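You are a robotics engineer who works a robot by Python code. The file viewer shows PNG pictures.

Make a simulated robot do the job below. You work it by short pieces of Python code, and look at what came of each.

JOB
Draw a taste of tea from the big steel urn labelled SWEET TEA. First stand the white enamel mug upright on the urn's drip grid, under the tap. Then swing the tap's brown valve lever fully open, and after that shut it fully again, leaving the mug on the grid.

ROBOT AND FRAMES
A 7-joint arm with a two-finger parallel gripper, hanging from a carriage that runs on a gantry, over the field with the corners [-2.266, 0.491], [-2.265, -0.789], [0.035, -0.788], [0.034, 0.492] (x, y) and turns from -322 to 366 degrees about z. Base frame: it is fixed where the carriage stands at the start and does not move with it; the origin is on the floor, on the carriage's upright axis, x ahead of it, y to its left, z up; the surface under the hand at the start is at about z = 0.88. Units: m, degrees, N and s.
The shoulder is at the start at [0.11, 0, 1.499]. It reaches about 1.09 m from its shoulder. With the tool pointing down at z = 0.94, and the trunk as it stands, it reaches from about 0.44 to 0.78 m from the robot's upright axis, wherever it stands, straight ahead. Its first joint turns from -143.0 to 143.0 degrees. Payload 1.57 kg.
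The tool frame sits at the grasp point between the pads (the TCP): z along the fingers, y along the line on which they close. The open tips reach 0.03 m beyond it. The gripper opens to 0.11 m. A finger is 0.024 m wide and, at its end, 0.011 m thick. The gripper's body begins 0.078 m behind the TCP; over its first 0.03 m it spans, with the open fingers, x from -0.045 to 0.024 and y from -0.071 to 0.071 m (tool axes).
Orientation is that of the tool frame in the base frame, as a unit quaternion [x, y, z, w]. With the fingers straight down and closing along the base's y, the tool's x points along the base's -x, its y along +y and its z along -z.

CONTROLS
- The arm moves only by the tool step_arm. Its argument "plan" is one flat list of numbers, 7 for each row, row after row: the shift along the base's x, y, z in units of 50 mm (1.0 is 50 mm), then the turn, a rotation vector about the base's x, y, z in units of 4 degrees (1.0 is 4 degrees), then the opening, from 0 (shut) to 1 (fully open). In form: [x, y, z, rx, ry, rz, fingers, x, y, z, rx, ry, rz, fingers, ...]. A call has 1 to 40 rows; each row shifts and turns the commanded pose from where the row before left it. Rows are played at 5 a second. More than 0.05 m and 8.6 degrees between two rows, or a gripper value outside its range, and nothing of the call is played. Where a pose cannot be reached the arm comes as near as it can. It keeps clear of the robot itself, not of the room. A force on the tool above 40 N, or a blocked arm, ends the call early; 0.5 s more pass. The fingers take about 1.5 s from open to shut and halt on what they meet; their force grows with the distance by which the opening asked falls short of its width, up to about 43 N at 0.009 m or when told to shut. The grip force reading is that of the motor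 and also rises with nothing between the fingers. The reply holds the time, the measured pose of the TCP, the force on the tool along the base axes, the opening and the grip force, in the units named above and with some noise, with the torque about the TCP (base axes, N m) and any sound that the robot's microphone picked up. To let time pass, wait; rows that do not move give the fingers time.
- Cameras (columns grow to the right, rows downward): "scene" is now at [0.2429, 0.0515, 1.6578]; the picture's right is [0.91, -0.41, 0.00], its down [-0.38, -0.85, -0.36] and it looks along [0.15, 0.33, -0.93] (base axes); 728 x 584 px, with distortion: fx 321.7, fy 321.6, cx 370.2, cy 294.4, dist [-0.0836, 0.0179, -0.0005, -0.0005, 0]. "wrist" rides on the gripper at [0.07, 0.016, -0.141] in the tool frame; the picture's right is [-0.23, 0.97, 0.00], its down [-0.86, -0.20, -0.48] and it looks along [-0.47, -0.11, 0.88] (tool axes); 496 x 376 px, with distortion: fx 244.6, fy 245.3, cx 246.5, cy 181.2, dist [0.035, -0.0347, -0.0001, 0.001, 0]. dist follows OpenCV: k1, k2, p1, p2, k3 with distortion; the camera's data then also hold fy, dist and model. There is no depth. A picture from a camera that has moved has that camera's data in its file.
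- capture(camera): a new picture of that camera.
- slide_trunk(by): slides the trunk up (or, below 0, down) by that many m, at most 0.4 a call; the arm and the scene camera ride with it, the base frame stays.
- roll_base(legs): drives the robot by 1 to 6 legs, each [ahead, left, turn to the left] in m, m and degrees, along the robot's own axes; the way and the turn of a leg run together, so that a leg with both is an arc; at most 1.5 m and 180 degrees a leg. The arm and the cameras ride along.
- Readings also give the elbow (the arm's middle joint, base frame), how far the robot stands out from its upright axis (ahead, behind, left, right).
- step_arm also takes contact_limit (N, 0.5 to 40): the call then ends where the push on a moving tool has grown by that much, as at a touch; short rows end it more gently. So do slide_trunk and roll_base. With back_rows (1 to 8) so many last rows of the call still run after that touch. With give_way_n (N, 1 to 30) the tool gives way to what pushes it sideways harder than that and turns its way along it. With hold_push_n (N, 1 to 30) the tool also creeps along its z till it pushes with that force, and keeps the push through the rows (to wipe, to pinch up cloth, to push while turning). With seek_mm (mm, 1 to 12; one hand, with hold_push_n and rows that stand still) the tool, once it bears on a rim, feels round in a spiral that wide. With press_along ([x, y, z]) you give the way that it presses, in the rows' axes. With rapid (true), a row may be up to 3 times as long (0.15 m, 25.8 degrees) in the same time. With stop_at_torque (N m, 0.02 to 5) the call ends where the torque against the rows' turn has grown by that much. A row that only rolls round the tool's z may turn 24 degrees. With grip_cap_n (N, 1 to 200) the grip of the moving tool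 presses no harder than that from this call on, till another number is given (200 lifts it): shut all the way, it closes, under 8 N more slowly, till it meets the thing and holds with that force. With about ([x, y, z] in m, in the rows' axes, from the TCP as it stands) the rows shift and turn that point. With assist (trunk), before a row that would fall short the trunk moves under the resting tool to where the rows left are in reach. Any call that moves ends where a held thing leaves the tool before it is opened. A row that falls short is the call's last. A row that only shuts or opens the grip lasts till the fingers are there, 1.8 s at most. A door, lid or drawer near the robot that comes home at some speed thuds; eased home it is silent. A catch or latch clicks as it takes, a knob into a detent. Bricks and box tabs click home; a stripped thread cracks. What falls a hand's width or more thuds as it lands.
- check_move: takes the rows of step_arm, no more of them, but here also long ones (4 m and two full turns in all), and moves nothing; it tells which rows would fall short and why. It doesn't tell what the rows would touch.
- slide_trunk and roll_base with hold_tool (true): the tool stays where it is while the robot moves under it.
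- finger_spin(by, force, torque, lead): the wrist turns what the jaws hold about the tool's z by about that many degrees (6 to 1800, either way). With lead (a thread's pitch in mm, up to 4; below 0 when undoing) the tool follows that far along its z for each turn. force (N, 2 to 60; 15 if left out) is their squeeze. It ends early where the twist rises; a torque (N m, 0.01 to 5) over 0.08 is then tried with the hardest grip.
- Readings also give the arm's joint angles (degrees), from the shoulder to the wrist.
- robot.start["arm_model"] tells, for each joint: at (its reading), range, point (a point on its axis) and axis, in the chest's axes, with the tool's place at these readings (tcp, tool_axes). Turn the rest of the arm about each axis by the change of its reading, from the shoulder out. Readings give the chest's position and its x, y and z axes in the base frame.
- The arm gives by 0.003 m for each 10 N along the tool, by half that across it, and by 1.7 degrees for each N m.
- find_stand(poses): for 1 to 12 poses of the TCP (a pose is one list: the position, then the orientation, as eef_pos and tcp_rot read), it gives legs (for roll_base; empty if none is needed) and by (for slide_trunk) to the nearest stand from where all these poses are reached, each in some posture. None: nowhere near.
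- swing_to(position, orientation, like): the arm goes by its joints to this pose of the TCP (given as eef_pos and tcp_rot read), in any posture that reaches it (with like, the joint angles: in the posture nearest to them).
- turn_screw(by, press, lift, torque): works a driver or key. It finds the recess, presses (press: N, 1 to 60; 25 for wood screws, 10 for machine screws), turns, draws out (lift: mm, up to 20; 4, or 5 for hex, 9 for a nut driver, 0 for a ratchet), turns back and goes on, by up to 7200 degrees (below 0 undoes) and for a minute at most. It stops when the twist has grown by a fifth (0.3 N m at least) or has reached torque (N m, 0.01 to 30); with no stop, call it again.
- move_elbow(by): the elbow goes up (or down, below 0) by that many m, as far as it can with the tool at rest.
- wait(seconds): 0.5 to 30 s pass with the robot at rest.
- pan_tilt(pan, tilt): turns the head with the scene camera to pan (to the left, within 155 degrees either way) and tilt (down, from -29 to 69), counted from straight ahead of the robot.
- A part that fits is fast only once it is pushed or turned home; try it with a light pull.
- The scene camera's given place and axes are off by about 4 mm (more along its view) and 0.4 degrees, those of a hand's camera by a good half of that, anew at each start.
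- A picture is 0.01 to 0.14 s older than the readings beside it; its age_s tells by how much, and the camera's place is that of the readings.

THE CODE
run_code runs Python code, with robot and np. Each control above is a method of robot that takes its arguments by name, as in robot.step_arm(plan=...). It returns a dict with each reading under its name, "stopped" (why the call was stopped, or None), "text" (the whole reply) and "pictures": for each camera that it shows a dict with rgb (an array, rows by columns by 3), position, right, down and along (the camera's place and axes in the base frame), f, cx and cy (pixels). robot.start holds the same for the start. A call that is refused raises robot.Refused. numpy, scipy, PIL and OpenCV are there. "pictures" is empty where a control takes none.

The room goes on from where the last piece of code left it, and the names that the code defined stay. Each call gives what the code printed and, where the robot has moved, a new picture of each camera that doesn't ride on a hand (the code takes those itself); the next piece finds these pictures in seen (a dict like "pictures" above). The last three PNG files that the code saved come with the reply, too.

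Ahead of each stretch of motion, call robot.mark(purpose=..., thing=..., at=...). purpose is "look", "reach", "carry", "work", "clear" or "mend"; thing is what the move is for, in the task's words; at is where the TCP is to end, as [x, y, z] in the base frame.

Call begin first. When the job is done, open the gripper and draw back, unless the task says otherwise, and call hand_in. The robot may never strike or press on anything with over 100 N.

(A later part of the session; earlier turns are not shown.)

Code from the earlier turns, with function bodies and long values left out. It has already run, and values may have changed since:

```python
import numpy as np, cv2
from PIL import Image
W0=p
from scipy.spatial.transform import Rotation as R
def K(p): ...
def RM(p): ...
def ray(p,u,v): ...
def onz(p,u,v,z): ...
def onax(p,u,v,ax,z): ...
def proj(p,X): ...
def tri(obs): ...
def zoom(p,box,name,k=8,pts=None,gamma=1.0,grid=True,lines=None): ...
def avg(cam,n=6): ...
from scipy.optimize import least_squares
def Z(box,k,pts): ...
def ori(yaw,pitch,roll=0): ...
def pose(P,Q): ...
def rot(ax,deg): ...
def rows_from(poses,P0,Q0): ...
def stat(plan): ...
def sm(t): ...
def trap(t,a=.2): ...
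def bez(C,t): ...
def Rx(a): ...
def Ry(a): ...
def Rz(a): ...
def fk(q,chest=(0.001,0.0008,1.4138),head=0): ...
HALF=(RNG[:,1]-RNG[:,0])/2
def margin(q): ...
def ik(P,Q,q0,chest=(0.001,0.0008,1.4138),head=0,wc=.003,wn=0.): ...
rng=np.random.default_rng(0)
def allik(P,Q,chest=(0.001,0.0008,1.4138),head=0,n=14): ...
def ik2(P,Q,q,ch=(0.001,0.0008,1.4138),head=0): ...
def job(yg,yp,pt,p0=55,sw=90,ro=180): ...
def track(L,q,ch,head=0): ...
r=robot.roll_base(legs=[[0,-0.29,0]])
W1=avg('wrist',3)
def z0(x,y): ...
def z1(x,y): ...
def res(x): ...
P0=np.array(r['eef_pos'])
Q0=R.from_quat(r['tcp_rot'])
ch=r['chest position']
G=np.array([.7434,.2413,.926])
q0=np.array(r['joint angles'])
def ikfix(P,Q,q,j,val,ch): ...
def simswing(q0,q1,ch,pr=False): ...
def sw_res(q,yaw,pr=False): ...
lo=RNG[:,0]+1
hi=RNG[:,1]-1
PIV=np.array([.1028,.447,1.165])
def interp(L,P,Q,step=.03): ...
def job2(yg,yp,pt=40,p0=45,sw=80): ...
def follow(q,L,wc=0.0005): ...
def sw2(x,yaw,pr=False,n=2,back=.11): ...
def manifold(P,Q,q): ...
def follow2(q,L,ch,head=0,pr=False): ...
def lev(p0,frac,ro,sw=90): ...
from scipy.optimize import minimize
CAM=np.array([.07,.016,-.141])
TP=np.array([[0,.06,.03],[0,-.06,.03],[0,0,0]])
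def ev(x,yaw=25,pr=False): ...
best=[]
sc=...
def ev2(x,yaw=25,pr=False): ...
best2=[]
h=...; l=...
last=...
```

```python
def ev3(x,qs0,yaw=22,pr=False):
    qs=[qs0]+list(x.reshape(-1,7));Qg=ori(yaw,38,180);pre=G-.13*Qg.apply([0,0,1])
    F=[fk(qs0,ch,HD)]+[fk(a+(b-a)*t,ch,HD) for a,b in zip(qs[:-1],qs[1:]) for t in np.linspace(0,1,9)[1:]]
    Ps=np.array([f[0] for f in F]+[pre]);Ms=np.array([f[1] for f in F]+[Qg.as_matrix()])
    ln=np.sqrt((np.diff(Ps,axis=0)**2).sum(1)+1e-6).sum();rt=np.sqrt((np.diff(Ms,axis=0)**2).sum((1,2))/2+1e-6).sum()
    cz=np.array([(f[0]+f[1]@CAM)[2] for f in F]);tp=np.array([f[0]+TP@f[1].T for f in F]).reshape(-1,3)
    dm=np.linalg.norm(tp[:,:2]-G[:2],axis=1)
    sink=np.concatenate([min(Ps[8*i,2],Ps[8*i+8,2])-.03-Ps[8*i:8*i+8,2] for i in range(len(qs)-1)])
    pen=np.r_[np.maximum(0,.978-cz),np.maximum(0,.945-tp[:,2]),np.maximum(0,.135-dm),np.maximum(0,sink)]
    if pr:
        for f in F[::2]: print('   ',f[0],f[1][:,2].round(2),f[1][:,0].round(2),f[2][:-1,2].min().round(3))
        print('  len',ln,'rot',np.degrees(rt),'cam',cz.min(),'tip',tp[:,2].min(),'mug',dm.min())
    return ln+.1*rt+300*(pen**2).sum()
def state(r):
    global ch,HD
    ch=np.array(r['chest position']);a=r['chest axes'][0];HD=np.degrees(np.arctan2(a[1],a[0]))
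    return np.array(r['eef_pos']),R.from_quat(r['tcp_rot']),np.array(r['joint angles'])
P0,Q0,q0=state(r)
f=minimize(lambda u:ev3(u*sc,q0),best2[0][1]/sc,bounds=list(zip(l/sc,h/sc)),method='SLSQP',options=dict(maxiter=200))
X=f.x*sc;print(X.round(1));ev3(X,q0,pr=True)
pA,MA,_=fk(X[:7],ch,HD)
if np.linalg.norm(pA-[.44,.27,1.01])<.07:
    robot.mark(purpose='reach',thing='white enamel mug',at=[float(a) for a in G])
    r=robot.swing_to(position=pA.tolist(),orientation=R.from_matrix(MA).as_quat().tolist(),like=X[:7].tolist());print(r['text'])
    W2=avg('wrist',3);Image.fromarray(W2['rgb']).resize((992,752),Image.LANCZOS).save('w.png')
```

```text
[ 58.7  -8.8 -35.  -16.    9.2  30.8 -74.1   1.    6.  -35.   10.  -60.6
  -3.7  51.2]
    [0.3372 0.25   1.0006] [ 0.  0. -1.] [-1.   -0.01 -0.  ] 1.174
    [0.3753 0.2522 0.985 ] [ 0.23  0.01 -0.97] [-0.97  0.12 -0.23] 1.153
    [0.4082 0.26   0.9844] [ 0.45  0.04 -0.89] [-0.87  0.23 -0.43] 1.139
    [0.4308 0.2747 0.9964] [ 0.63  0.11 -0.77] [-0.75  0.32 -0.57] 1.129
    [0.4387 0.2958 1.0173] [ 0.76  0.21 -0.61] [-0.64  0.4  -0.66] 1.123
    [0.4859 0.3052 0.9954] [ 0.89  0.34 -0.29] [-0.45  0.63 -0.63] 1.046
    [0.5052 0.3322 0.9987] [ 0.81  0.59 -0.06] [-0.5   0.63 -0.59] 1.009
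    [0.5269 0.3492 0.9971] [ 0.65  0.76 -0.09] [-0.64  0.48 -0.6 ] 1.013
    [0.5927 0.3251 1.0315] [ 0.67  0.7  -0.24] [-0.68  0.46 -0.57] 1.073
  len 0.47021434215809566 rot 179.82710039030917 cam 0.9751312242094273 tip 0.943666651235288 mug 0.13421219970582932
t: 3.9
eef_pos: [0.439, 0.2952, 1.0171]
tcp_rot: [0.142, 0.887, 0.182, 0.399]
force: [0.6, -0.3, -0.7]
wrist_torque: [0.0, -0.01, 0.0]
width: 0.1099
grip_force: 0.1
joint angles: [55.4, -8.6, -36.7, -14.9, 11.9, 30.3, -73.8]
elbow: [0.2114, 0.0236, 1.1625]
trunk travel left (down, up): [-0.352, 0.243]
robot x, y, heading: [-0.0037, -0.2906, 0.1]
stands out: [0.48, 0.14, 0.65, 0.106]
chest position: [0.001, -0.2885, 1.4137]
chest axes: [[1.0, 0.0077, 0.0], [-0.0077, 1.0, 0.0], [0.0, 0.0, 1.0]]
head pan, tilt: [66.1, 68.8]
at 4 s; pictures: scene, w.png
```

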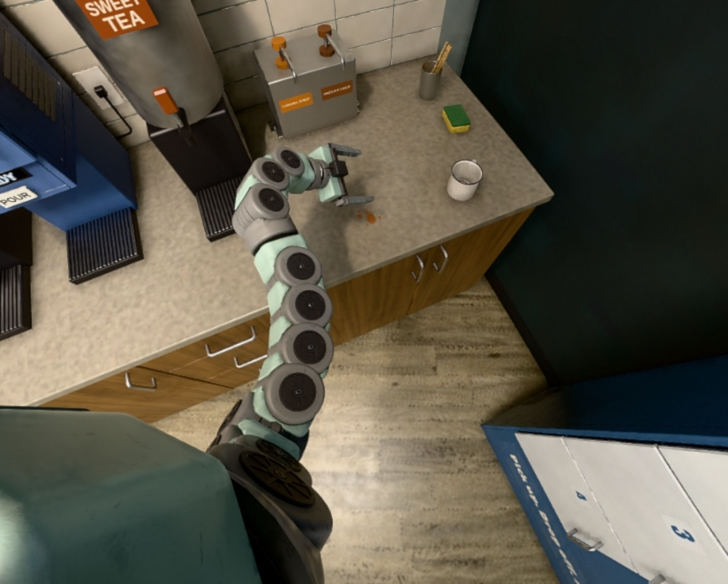

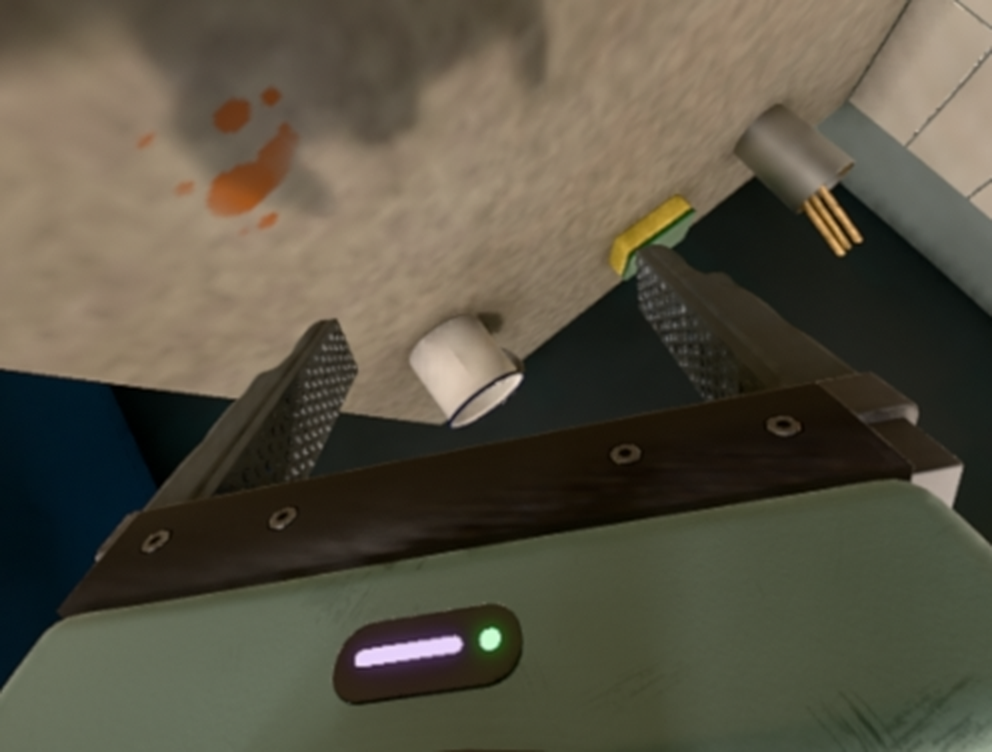

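```python
P0,Q0,q0=state(r)
def circ(c,rad,z): return np.array([[c[0]+rad*np.cos(a),c[1]+rad*np.sin(a),z] for a in np.linspace(0,2*np.pi,40)])
zoom(W2,(190,140,280,230),'a.png',10,lines=[proj(W2,circ(G,.046,.965)),proj(W2,circ(G,.04,.885))])
f=minimize(lambda u:ev3(u*HALF,q0),X[7:]/HALF,bounds=list(zip(l[7:]/HALF,h[7:]/HALF)),method='SLSQP',options=dict(maxiter=200))
B=f.x*HALF;print(B.round(1));ev3(B,q0,pr=True)
pB,MB,_=fk(B,ch,HD)
if np.linalg.norm(pB-[.593,.325,1.03])<.04:
    try:
        r=robot.swing_to(position=pB.tolist(),orientation=R.from_matrix(MB).as_quat().tolist(),like=B.tolist());print(r['text'])
        W3=avg('wrist',3);Image.fromarray(W3['rgb']).resize((992,752),Image.LANCZOS).save('w.png')
    except robot.Refused as e: print('refused',e)
```

```text
[  1.6   6.  -35.   10.  -51.1  -4.6  36.2]
    [0.4399 0.2941 1.0179] [ 0.76  0.21 -0.61] [-0.64  0.4  -0.66] 1.124
    [0.4875 0.3066 0.9953] [ 0.88  0.35 -0.32] [-0.47  0.6  -0.65] 1.051
    [0.5105 0.3314 0.9967] [ 0.81  0.58 -0.11] [-0.51  0.59 -0.63] 1.015
    [0.5318 0.3469 0.9949] [ 0.65  0.75 -0.12] [-0.63  0.44 -0.65] 1.016
    [0.5888 0.3253 1.0191] [ 0.64  0.71 -0.28] [-0.69  0.37 -0.63] 1.068
  len 0.32048852035858 rot 113.03299178799767 cam 0.97551305854729 tip 0.9442399325877727 mug 0.13421679942316297
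t: 7.8
eef_pos: [0.5884, 0.3251, 1.019]
tcp_rot: [0.009, 0.8, 0.449, 0.397]
force: [-0.7, 0.3, 1.4]
wrist_torque: [-0.02, -0.01, -0.01]
width: 0.1099
grip_force: 0.0
joint angles: [-10.0, 7.3, -30.6, 13.2, -37.7, -6.2, 31.8]
elbow: [0.2555, -0.0163, 1.0975]
trunk travel left (down, up): [-0.352, 0.243]
robot x, y, heading: [-0.0037, -0.2907, 0.1]
stands out: [0.642, 0.14, 0.674, 0.1]
chest position: [0.0007, -0.2877, 1.4114]
chest axes: [[1.0, 0.0076, -0.0001], [-0.0076, 1.0, 0.0], [0.0001, 0.0, 1.0]]
head pan, tilt: [66.1, 68.8]
at 8 s; pictures: scene, a.png, w.png
```

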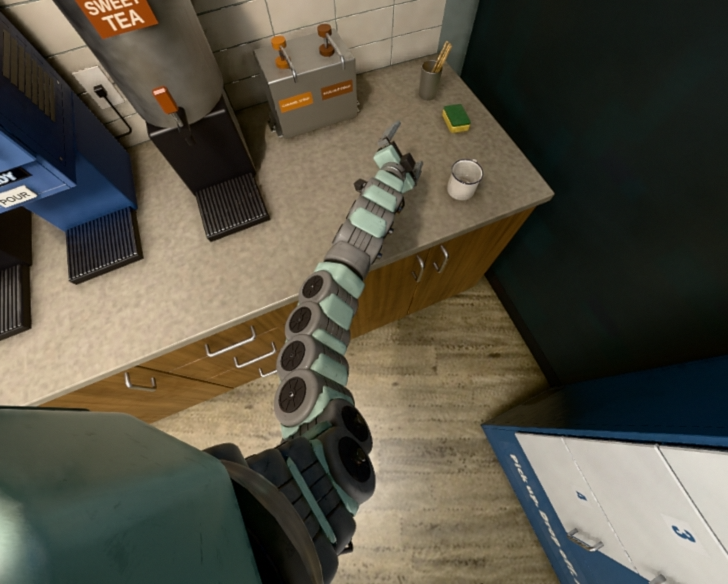

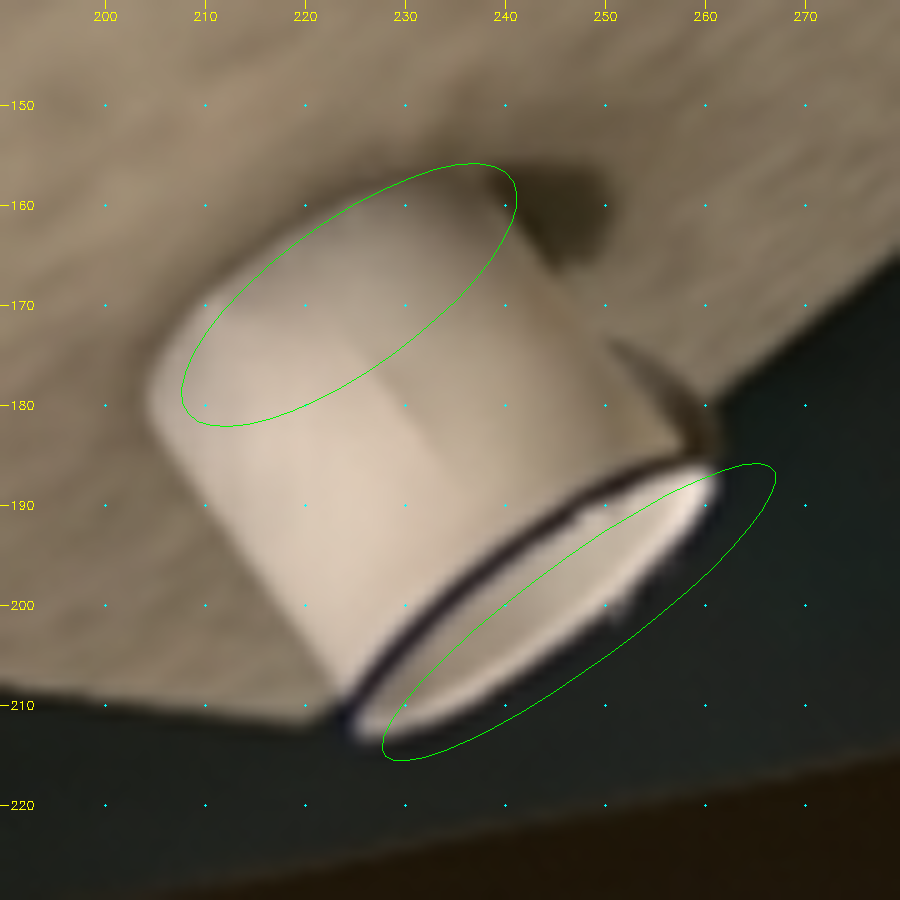

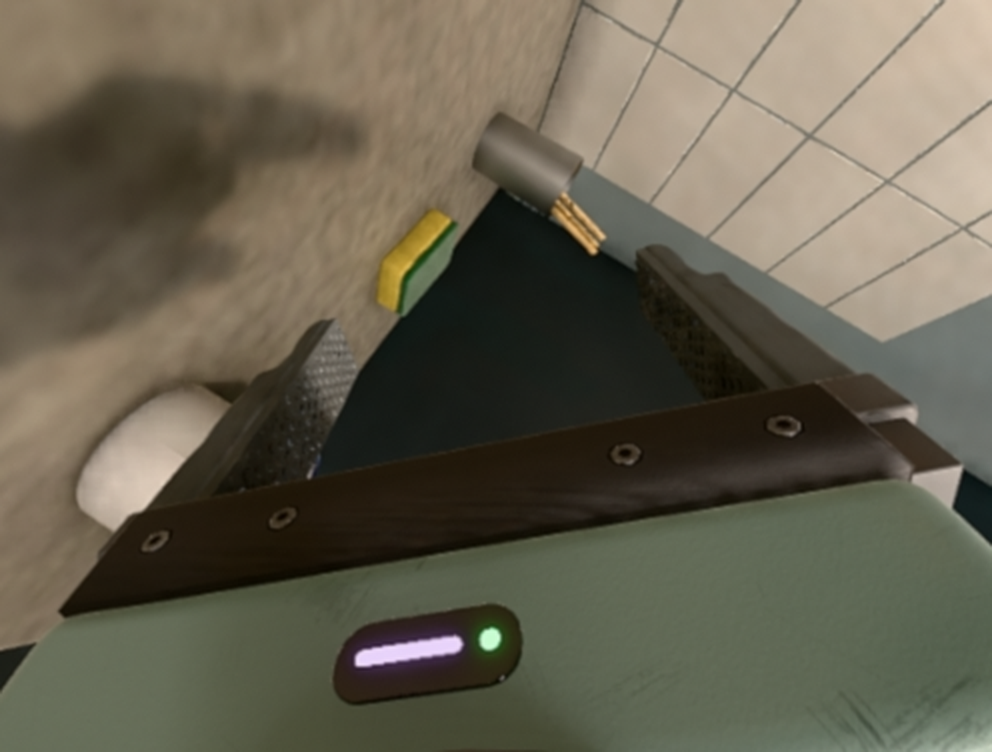

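```python
P0,Q0,q0=state(r)
G=np.array([.744,.238,.924])
for yg in (15,22):
  for yp in (85,100):
    L=job2(yg,yp,38)
    pl=rows_from([(P,Q,1) for n,P,Q in L],P0,Q0)
    print(yg,yp,robot.check_move(plan=pl)['text'])
def slerp(Q0,Q1,t): return R.from_rotvec((Q1*Q0.inv()).as_rotvec()*t)*Q0
FP=np.array([[x,y,z] for x in(-.012,.012) for y in(-.066,-.055,.055,.066) for z in(-.03,0,.03)])
def clr(P,Q,c=G,zt=.966):
    X=P+Q.apply(FP);d=np.linalg.norm(X[:,:2]-c[:2],axis=1)-.046
    return np.hypot(np.maximum(d,0),np.maximum(X[:,2]-zt,0)).min()
Qg=ori(18,38,180);pre=G-.09*Qg.apply([0,0,1]);N=10
ps=[(bez([P0,G-.14*Qg.apply([0,0,1]),pre],trap(i/N)),slerp(Q0,Qg,trap(i/N)),1) for i in range(1,N+1)]
print([round(float(clr(P,Q)),3) for P,Q,g in ps])
pl=rows_from(ps,P0,Q0);print(stat(pl),robot.check_move(plan=pl)['text'])
```

```text
15 85 every row is in reach
15 100 every row is in reach
22 85 every row is in reach
22 100 every row is in reach
[0.071, 0.052, 0.035, 0.027, 0.026, 0.026, 0.026, 0.026, 0.023, 0.022]
(10, np.float64(0.027090245046301333), np.float64(6.056914788602984)) every row is in reach
at 8 s; pictures: scene
```

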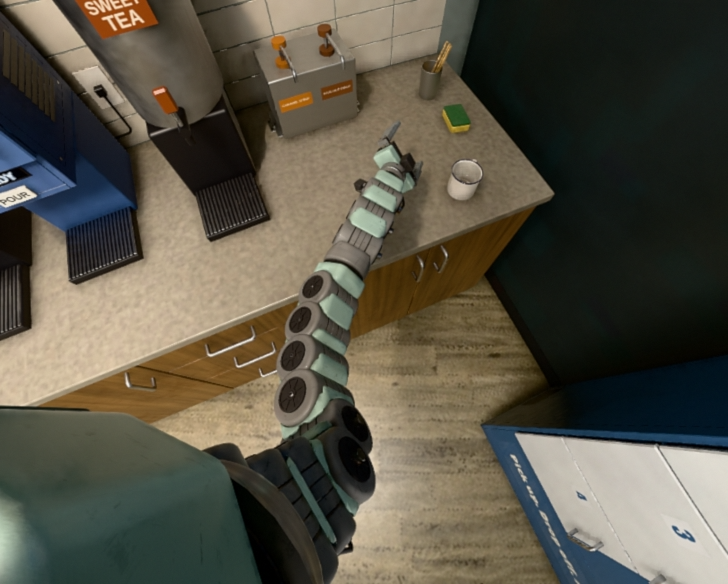

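```python
Qg=ori(18,39,180);pre=G-.095*Qg.apply([0,0,1]);N=10
ps=[(bez([P0,G-.155*Qg.apply([0,0,1]),pre],trap(i/N)),slerp(Q0,Qg,trap(i/N)),1) for i in range(1,N+1)]
robot.mark(purpose='reach',thing='white enamel mug',at=G.tolist())
r=robot.step_arm(plan=rows_from(ps,P0,Q0));print(r['text'])
W4=avg('wrist',4)
zoom(W4,(150,100,350,260),'a.png',6,lines=[proj(W4,circ(G,.046,.963)),proj(W4,circ(G,.04,.884))])
```

```text
t: 10.3
eef_pos: [0.6734, 0.214, 0.986]
tcp_rot: [-0.142, 0.892, 0.069, 0.425]
force: [0.1, 0.7, 0.2]
wrist_torque: [-0.02, -0.04, -0.05]
width: 0.1099
grip_force: 0.0
joint angles: [-28.4, 13.3, -18.6, 15.9, -52.6, -20.7, 29.4]
elbow: [0.3131, 0.004, 1.1201]
joints allow a turn about the tool's z of: [140.0, -220.0]
trunk travel left (down, up): [-0.352, 0.243]
robot x, y, heading: [-0.0037, -0.2907, 0.1]
stands out: [0.726, 0.14, 0.57, 0.103]
chest position: [0.0005, -0.2874, 1.4114]
chest axes: [[1.0, 0.0075, -0.0003], [-0.0075, 1.0, 0.0003], [0.0003, -0.0003, 1.0]]
head pan, tilt: [66.1, 68.8]
at 10 s; pictures: scene, a.png
```

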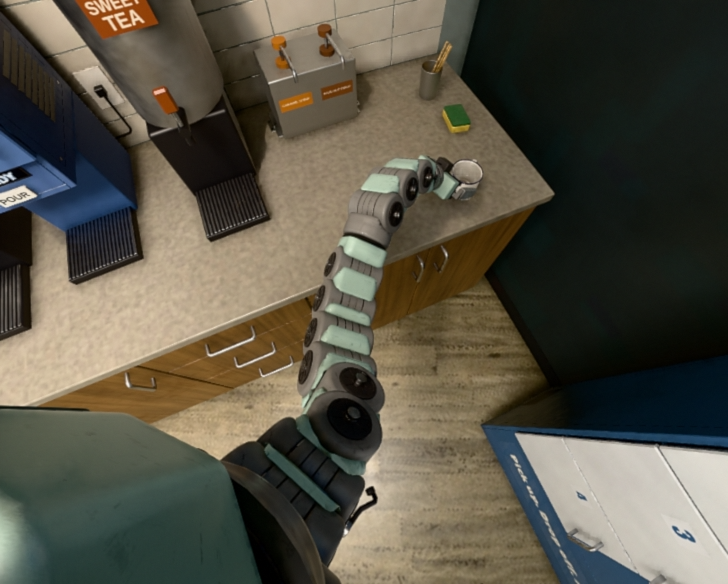

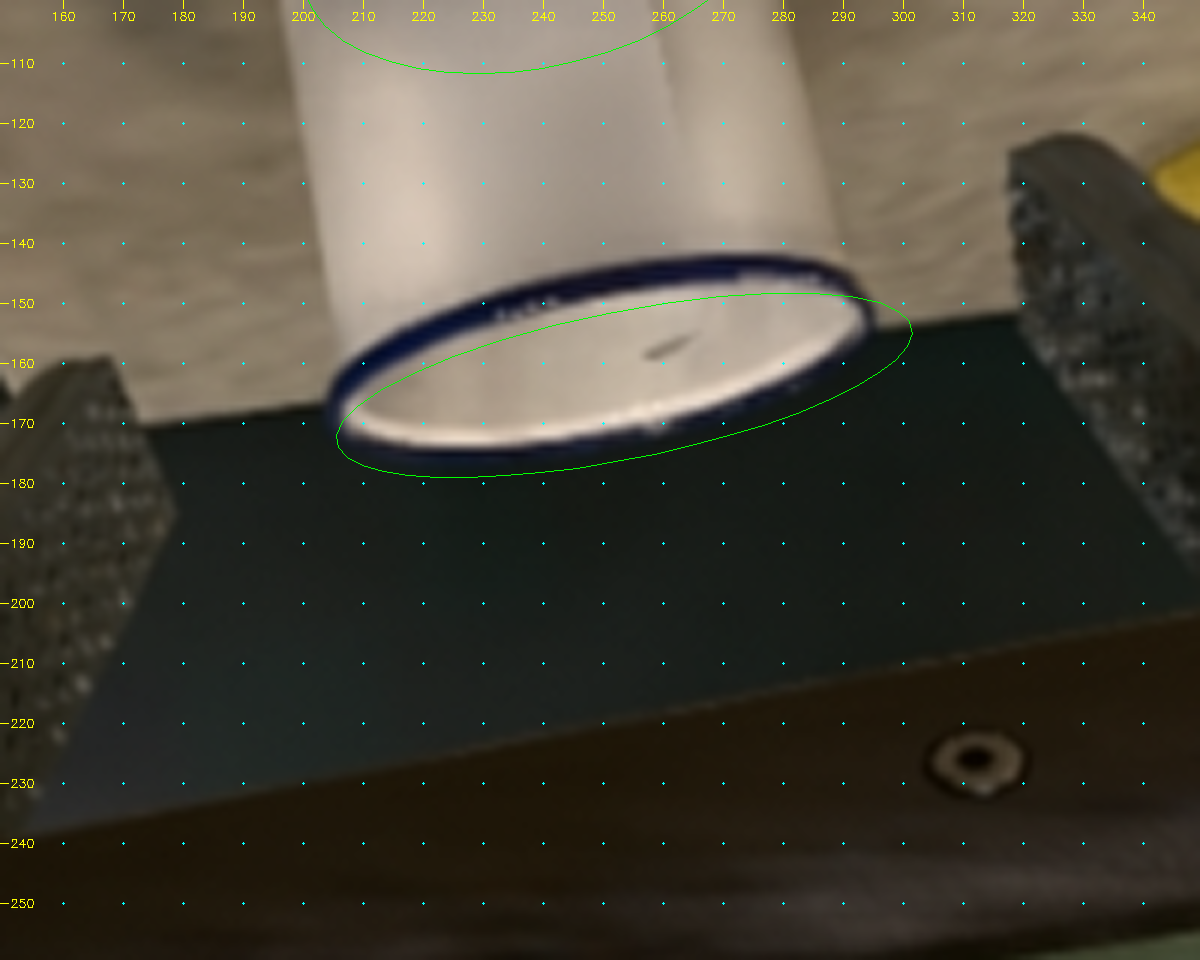

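```python
P0,Q0,q0=state(r)
rim4=Z((150,100),6,[(334,410),(365,372),(440,328),(530,297),(640,272),(740,263),(820,272),(866,315),(835,355),(760,393),(680,420),(560,445),(460,453),(380,443)])
rim2=Z((190,140),10,[(344,722),(390,655),(450,595),(520,545),(600,497),(680,466),(722,480),(690,540),(560,655),(470,710),(380,748)])
def dcurve(p,pts,C):
    uv=proj(p,C);o=[]
    for a in pts:
        d=uv[1:]-uv[:-1];t=np.clip(((a-uv[:-1])*d).sum(1)/(d*d).sum(1),0,1);o.append(np.linalg.norm(uv[:-1]+d*t[:,None]-a,axis=1).min())
    return np.array(o)
f=least_squares(lambda x:np.r_[dcurve(W4,np.array(rim4),circ(x,x[3],x[2])),dcurve(W2,np.array(rim2),circ(x,x[3],x[2]))],[.746,.236,.958,.043],x_scale=.001);print(f.x,f.fun.round(1))
M4=f.x
tips=[proj(W4,P0+Q0.apply([[.012,y,-.02],[.012,y,.03],[-.012,y,.03],[-.012,y,-.02]])) for y in(-.055,.055)]
zoom(W4,(120,40,380,260),'a.png',5,lines=[proj(W4,circ(M4,M4[3],M4[2])),proj(W4,circ(M4,.041,.882))]+tips)
print('stain',tri([(W0,141/2-.5,467/2-.5),(W1,557/2-.5,388/2-.5),(W2,232/2-.5,115/2-.5)]))
```

```text
[0.7435 0.2354 0.9583 0.0435] [0.4 1.  0.2 0.1 0.6 0.7 0.2 1.1 0.  0.2 0.4 0.6 0.6 0.1 0.6 0.4 0.7 0.4
 0.3 0.  0.2 0.5 0.5 0.4 0.6]
stain (array([0.4292, 0.2698, 0.8841]), [0.0014, 0.0007, 0.0019])
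at 10 s; pictures: a.png
```

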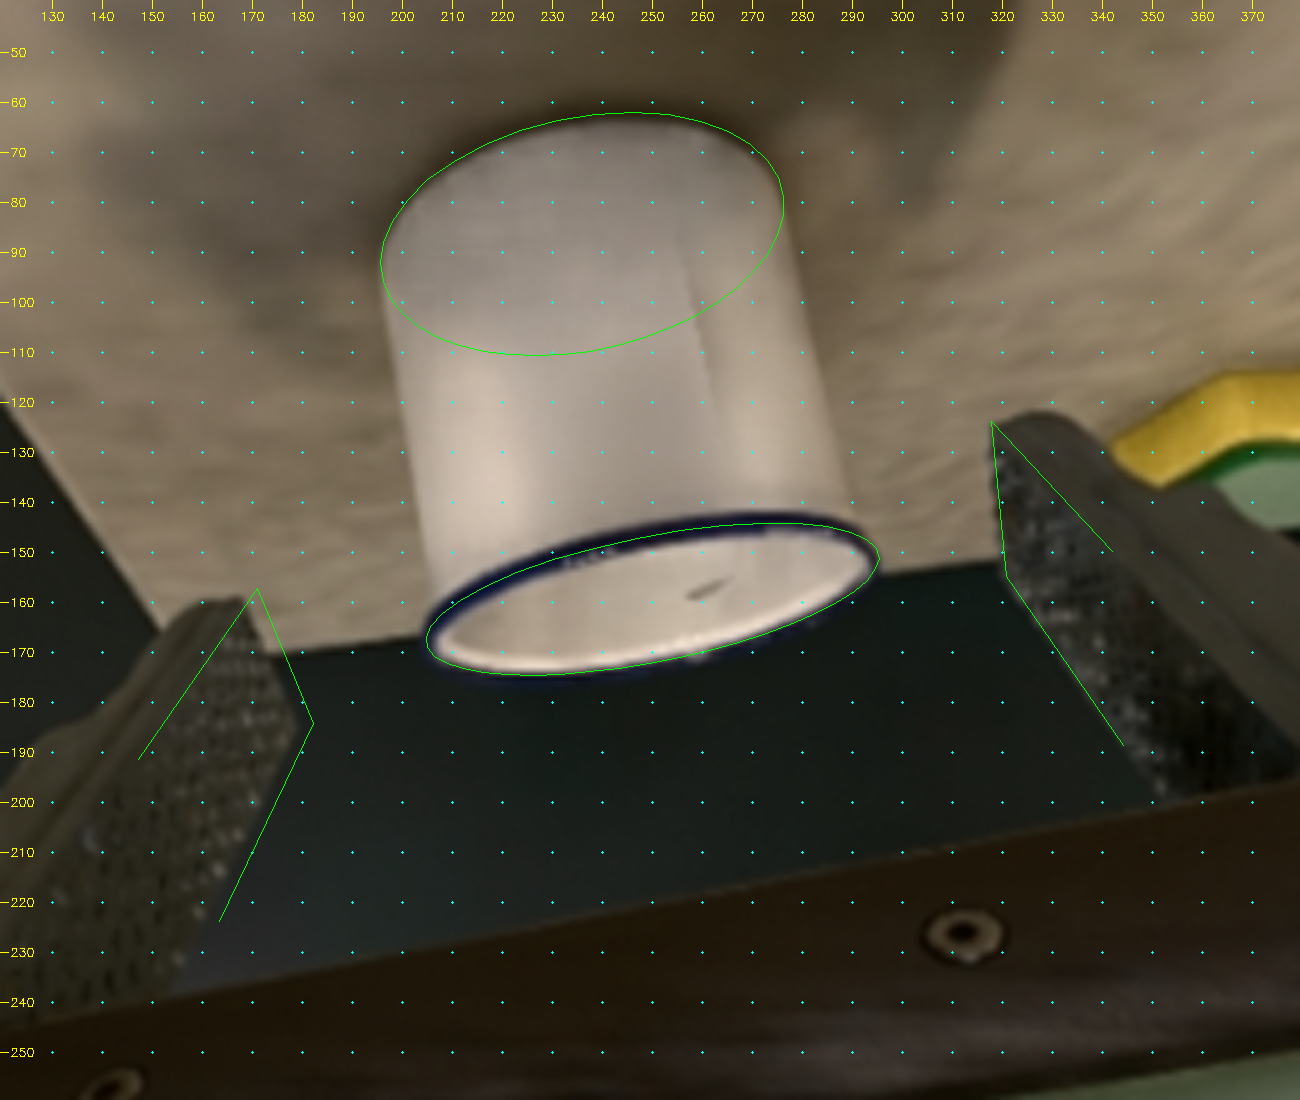

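```python
G=np.array([.7435,.2365,.922]);N=7
ps=[(P0+(G-P0)*trap(i/N,.3),slerp(Q0,Qg,trap(i/N,.3)),1) for i in range(1,N+1)]+[(G,Qg,0)]
pl=rows_from(ps,P0,Q0);c=robot.check_move(plan=pl)['text'];print(c)
if c.startswith('every'):
    robot.mark(purpose='reach',thing='white enamel mug',at=G.tolist())
    r=robot.step_arm(plan=pl,grip_cap_n=25);print(r['text'])
    W5=avg('wrist',3);Image.fromarray(W5['rgb']).resize((992,752),Image.LANCZOS).save('w.png')
    S5=avg('scene',3);zoom(S5,(415,135,505,225),'a.png',10)
```

```text
every row is in reach
t: 13.8
eef_pos: [0.7441, 0.2374, 0.9199]
tcp_rot: [-0.14, 0.892, 0.066, 0.425]
force: [-0.4, 0.2, 0.2]
wrist_torque: [0.0, -0.01, -0.01]
width: 0.0814
grip_force: 25.6
joint angles: [-35.7, 21.1, -7.5, 3.3, -49.1, -13.1, 57.5]
elbow: [0.4057, 0.0202, 1.1509]
joints allow a turn about the tool's z of: [120.0, -260.0]
trunk travel left (down, up): [-0.352, 0.243]
robot x, y, heading: [-0.0037, -0.2906, 0.1]
stands out: [0.792, 0.14, 0.578, 0.106]
chest position: [0.0007, -0.2876, 1.4114]
chest axes: [[1.0, 0.0077, 0.0], [-0.0077, 1.0, 0.0], [0.0, 0.0, 1.0]]
head pan, tilt: [66.1, 68.8]
at 14 s; pictures: scene, w.png, a.png
```

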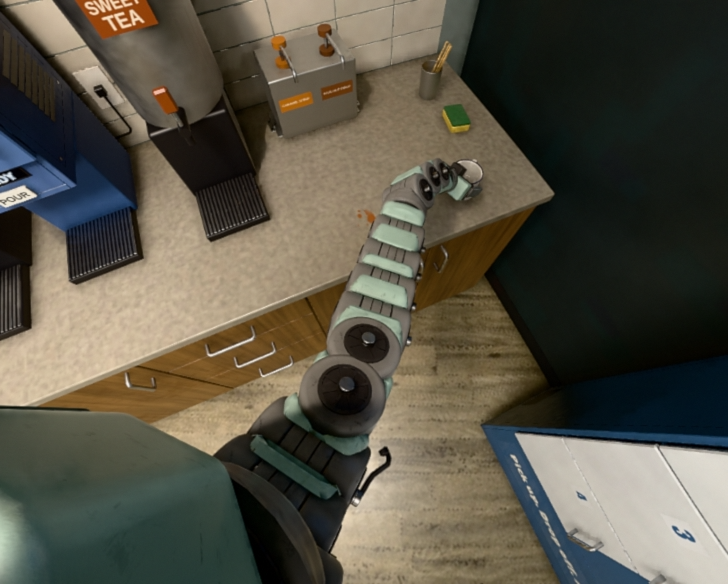

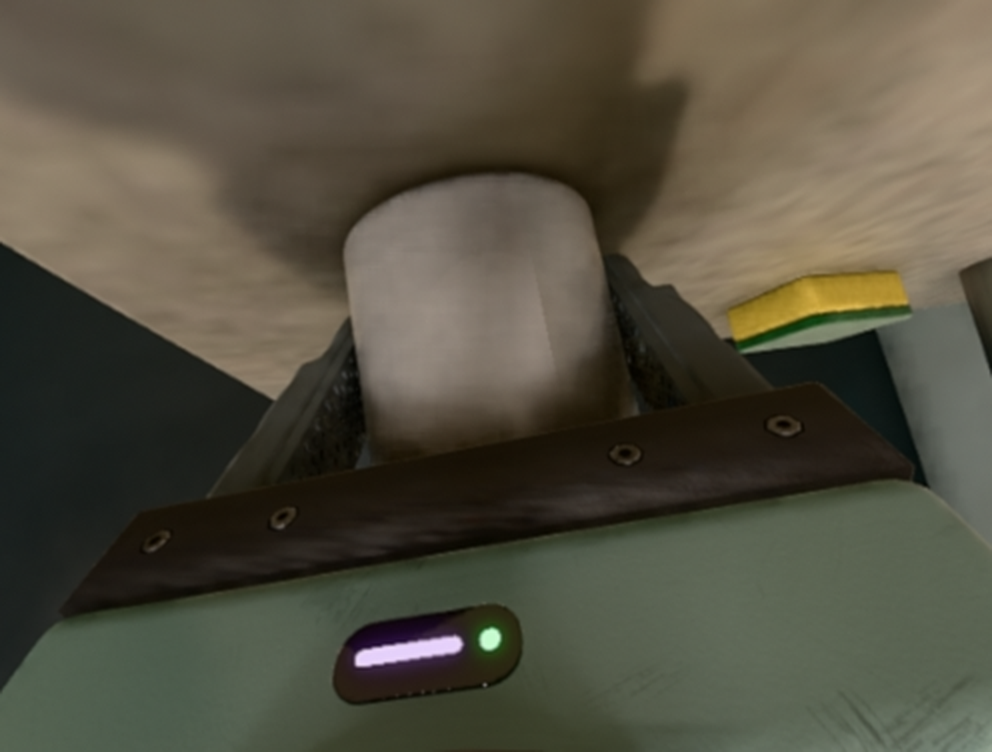

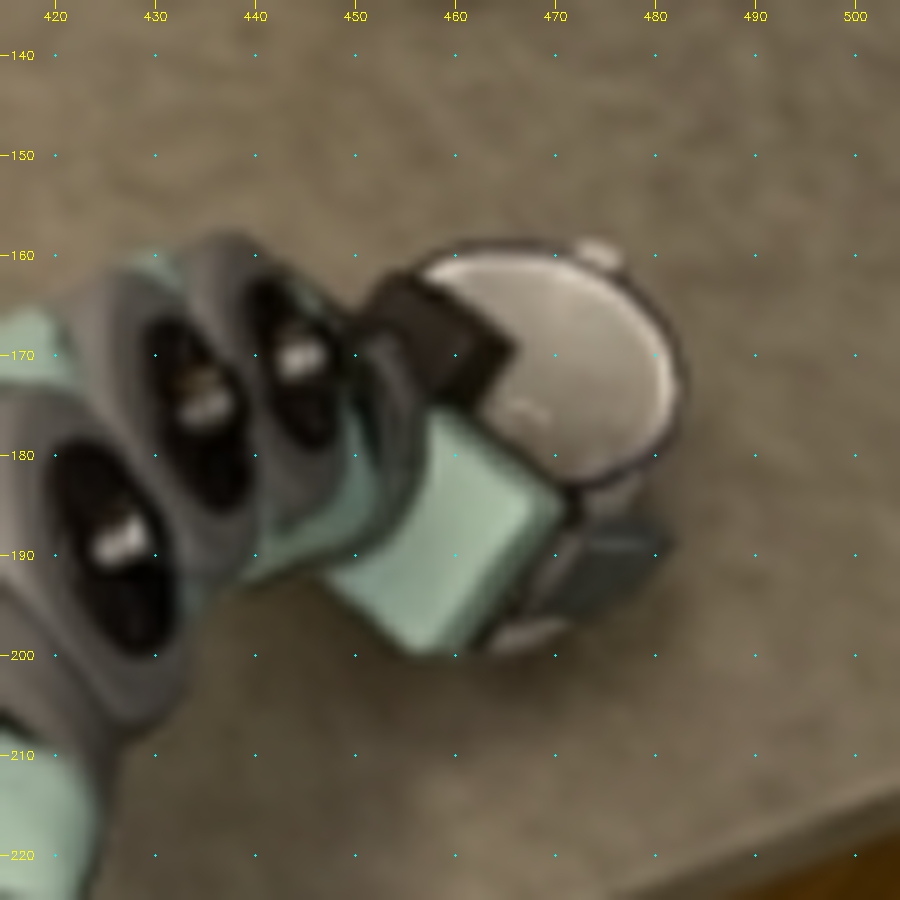

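```python
P0,Q0,q0=state(r);Gm=P0.copy();Qm=Q0
Qp=R.from_euler('z',72,degrees=True)*Q0
E=np.array([.1025,.441,.966])
C=[P0,P0+[-.015,0,.075],[.45,.30,1.0],[.16,.37,1.0],[.105,.42,1.0],E]
def arcpath(C,N,a=.2):
    ts=np.linspace(0,1,300);X=np.array([bez(C,t) for t in ts]);sl=np.r_[0,np.cumsum(np.linalg.norm(np.diff(X,axis=0),axis=1))];sl/=sl[-1]
    us=[trap(i/N,a) for i in range(1,N+1)]
    return [(bez(C,np.interp(u,sl,ts)),u) for u in us]
ps=[(P,slerp(Q0,Qp,np.clip((u-.03)/.92,0,1)),0) for P,u in arcpath(C,26)]
print(np.array([p[0] for p in ps]).round(3))
pl=rows_from(ps,P0,Q0);c=robot.check_move(plan=pl)['text'];print(stat(pl),c)
if c.startswith('every'):
    robot.mark(purpose='carry',thing='white enamel mug',at=[.1025,.444,.948])
    r=robot.step_arm(plan=pl);print(r['text'])
    W6=avg('wrist',3);Image.fromarray(W6['rgb']).resize((992,752),Image.LANCZOS).save('w.png')
    S6=avg('scene',4);zoom(S6,(140,80,300,260),'a.png',6,gamma=.7,lines=[proj(S6,[[.1025,.447,1.129],[.1025,.447,.911]]),proj(S6,circ([.1025,.447],.045,r['eef_pos'][2]+.042))])
```

```text
[[0.743 0.237 0.923]
 [0.739 0.238 0.932]
 [0.727 0.24  0.943]
 [0.707 0.244 0.953]
 [0.68  0.25  0.963]
 [0.648 0.257 0.971]
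 [0.615 0.265 0.977]
 [0.583 0.272 0.981]
 [0.55  0.28  0.985]
 [0.517 0.288 0.988]
 [0.484 0.296 0.99 ]
 [0.451 0.305 0.992]
 [0.418 0.314 0.993]
 [0.386 0.322 0.995]
 [0.353 0.332 0.996]
 [0.32  0.341 0.996]
 [0.288 0.351 0.996]
 [0.256 0.362 0.996]
 [0.224 0.373 0.996]
 [0.192 0.384 0.994]
 [0.161 0.398 0.992]
 [0.135 0.411 0.988]
 [0.116 0.423 0.983]
 [0.106 0.433 0.976]
 [0.103 0.439 0.969]
 [0.102 0.441 0.966]]
(26, np.float64(0.0339552798802438), np.float64(3.7625418060200833)) every row is in reach
t: 20.2
eef_pos: [0.101, 0.4401, 0.9666]
tcp_rot: [-0.638, 0.639, 0.301, 0.306]
force: [0.0, 0.6, -1.5]
wrist_torque: [-0.04, 0.0, -0.01]
width: 0.0811
grip_force: 25.8
joint angles: [-60.5, 8.4, -26.9, 18.4, -34.9, -18.6, -18.1]
elbow: [0.0431, 0.0165, 1.1101]
joints allow a turn about the tool's z of: [190.0, -190.0]
trunk travel left (down, up): [-0.352, 0.243]
robot x, y, heading: [-0.0037, -0.2906, 0.1]
stands out: [0.338, 0.14, 0.759, 0.103]
chest position: [0.0013, -0.2884, 1.4127]
chest axes: [[1.0, 0.0077, 0.0], [-0.0077, 1.0, 0.0], [0.0, 0.0, 1.0]]
head pan, tilt: [66.1, 68.8]
at 20 s; pictures: scene, w.png, a.png
```

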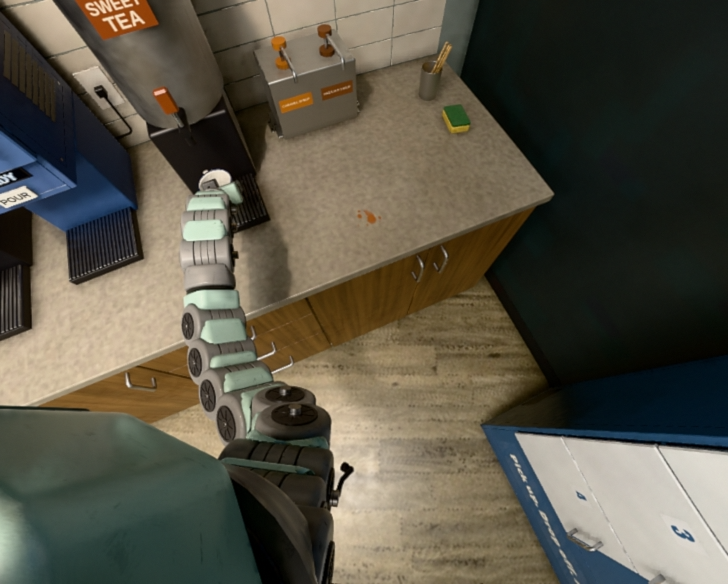

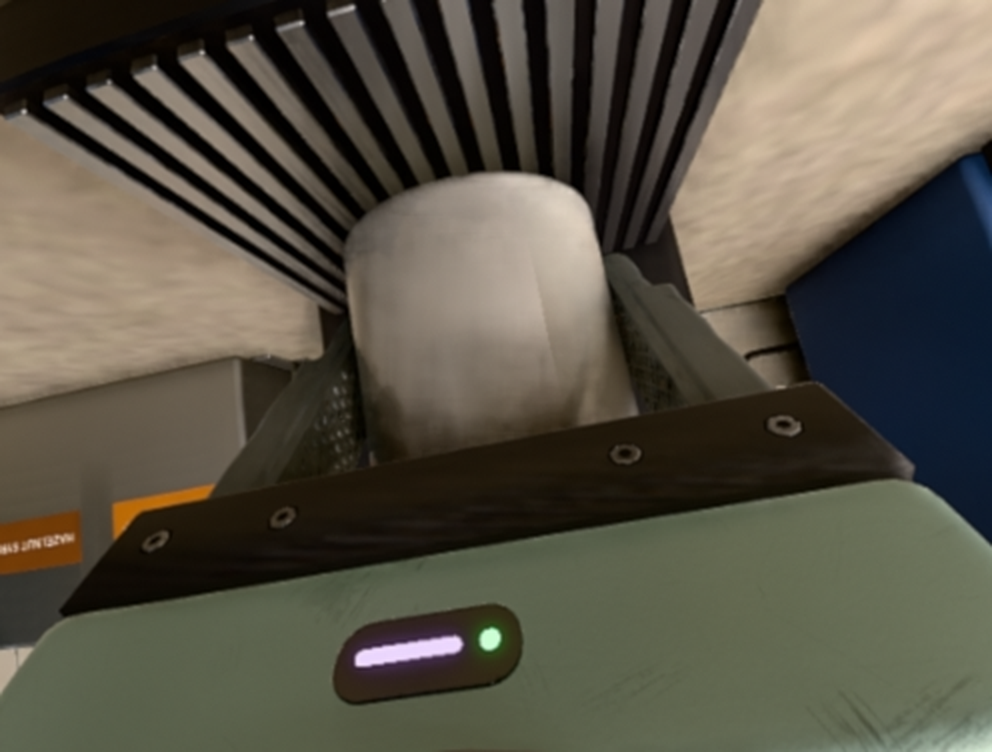

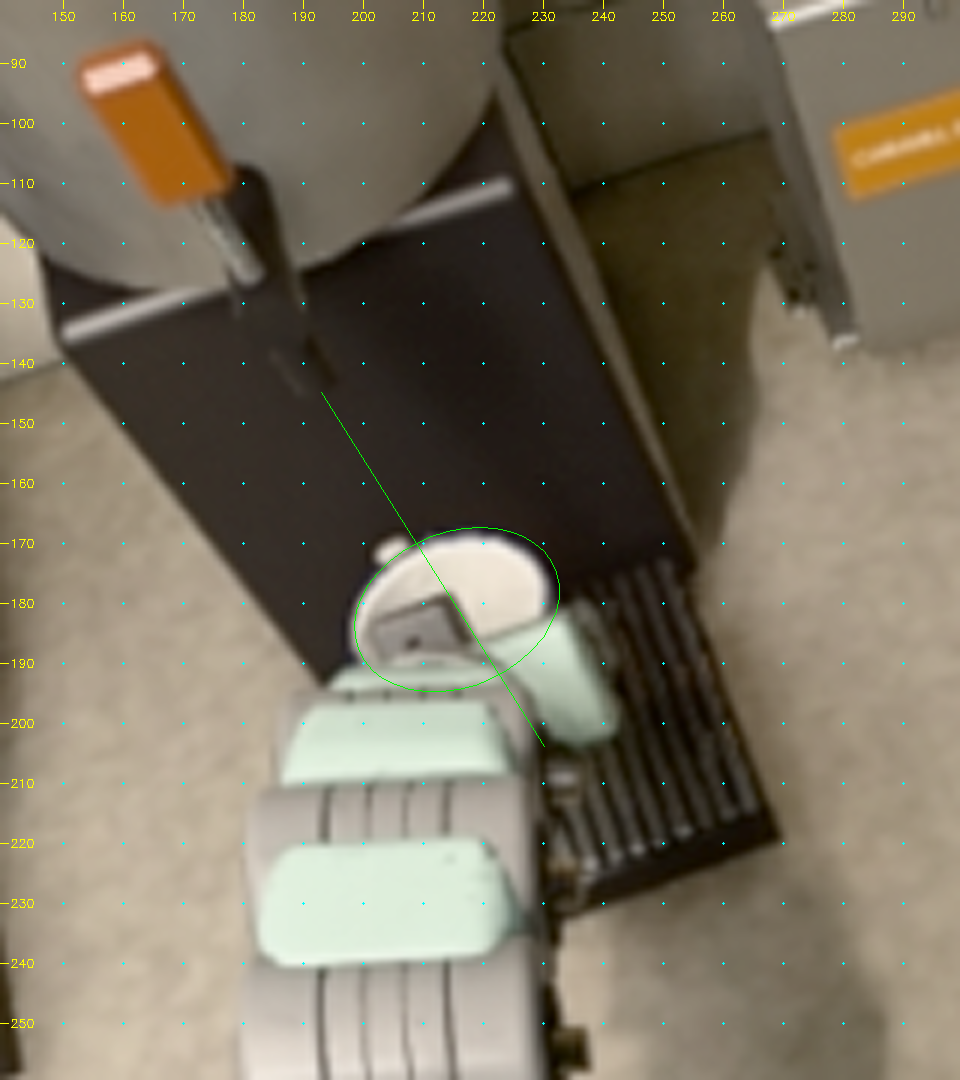

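```python
for z in (.902,.906,.91): print(z,onz(W6,15/2-.5,116/2-.5,z),onz(W6,653/2-.5,240/2-.5,z),onz(W6,342/2-.5,12/2-.5,z))
P0,Q0,q0=state(r)
ps=[(np.array([.1022,.4425,.959]),Qp,0),(np.array([.1025,.443,.953]),Qp,0)]+[(np.array([.1025,.443,z]),Qp,0) for z in np.arange(.951,.936,-.002)]
robot.mark(purpose='carry',thing='white enamel mug',at=[.1025,.443,.946])
r=robot.step_arm(plan=rows_from(ps,P0,Q0),contact_limit=3);print(r['text'])
W7=avg('wrist',3);Image.fromarray(W7['rgb']).resize((992,752),Image.LANCZOS).save('w.png')
```

```text
0.902 [0.1982 0.3739 0.902 ] [0.0185 0.5449 0.902 ] [0.1138 0.3739 0.902 ]
0.906 [0.1937 0.3704 0.906 ] [0.0212 0.5346 0.906 ] [0.1126 0.3704 0.906 ]
0.91 [0.1891 0.3669 0.91  ] [0.0238 0.5242 0.91  ] [0.1114 0.367  0.91  ]
t: 22.1
eef_pos: [0.1032, 0.4446, 0.9498]
tcp_rot: [-0.636, 0.64, 0.306, 0.304]
force: [0.3, -0.5, -0.7]
wrist_torque: [0.02, -0.01, -0.01]
width: 0.0811
grip_force: 25.3
joint angles: [-58.6, 8.6, -26.2, 17.2, -33.3, -17.5, -16.9]
elbow: [0.0582, 0.0236, 1.1025]
joints allow a turn about the tool's z of: [190.0, -190.0]
trunk travel left (down, up): [-0.352, 0.243]
robot x, y, heading: [-0.0037, -0.2907, 0.1]
stands out: [0.338, 0.14, 0.764, 0.104]
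chest position: [0.0013, -0.2884, 1.4127]
chest axes: [[1.0, 0.0077, 0.0], [-0.0077, 1.0, 0.0], [0.0, 0.0, 1.0]]
head pan, tilt: [66.1, 68.8]
stopped in row 6: the force on the tool changed by as much as was asked; the commanded pose now lies on the row's line, as far along as the tool got
at 22 s; pictures: scene, w.png
```

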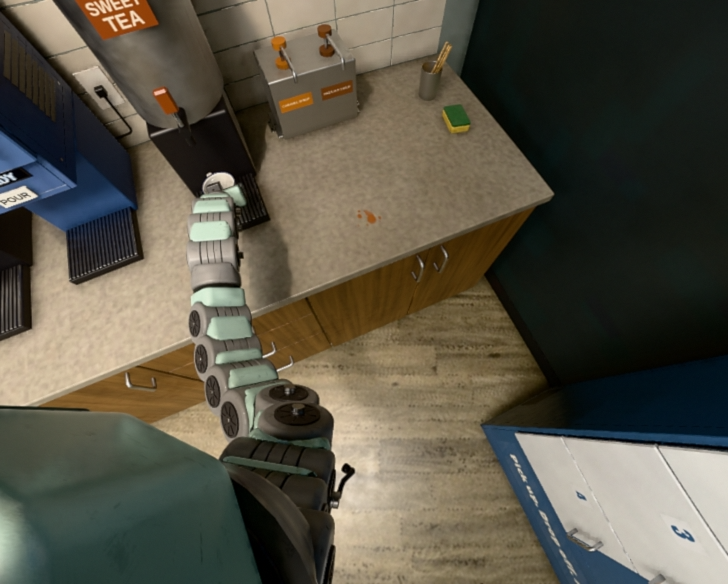

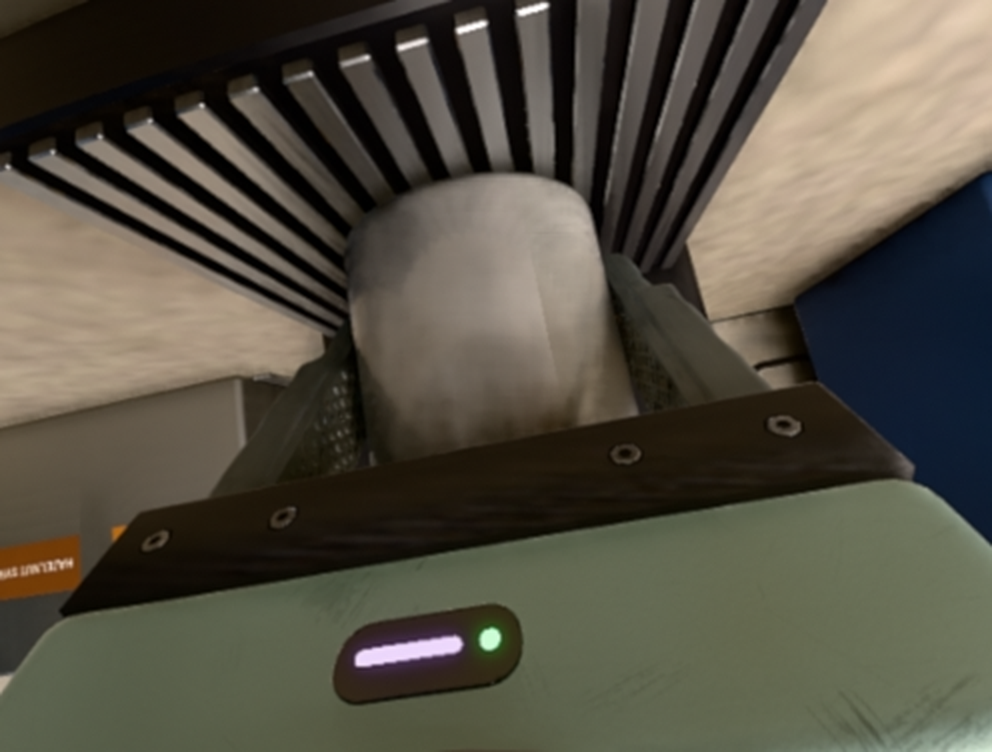

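```python
P0,Q0,q0=state(r);MUGP=P0.copy()
Ql=ori(90,39,180);zt=Ql.apply([0,0,1])
E=np.array([.103,.355,1.19])
C=[P0,P0-.09*zt,[.103,.355,1.03],E]
ps=[(P0,Q0,1)]+[(P,slerp(Q0,Ql,u),1) for P,u in arcpath(C,13,.3)]
pl=rows_from(ps,P0,Q0);c=robot.check_move(plan=pl)['text'];print(stat(pl),c)
if c.startswith('every'):
    robot.mark(purpose='clear',thing='white enamel mug',at=E.tolist())
    r=robot.step_arm(plan=pl);print(r['text'])
    W8=avg('wrist',5);Image.fromarray(W8['rgb'][::-1,::-1]).resize((992,752),Image.LANCZOS).save('w.png')
    zoom(W8,(180,100,300,230),'a.png',8,gamma=.55)
```

```text
(14, np.float64(0.029681739693406036), np.float64(0.041331898811859405)) every row is in reach
t: 26.5
eef_pos: [0.1039, 0.3553, 1.1895]
tcp_rot: [0.639, -0.637, -0.305, -0.306]
force: [-0.3, 0.4, -0.6]
wrist_torque: [0.0, -0.01, 0.0]
width: 0.11
grip_force: 0.1
joint angles: [-85.5, 12.5, -26.9, 32.0, -50.1, -33.8, -32.4]
elbow: [-0.0115, 0.0147, 1.2256]
joints allow a turn about the tool's z of: [210.0, -210.0]
trunk travel left (down, up): [-0.352, 0.243]
robot x, y, heading: [-0.0037, -0.2907, 0.1]
stands out: [0.338, 0.14, 0.674, 0.1]
chest position: [-0.0001, -0.2885, 1.4166]
chest axes: [[1.0, 0.0077, -0.0001], [-0.0077, 1.0, 0.0], [0.0001, 0.0, 1.0]]
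head pan, tilt: [66.1, 68.8]
at 27 s; pictures: scene, w.png, a.png
```

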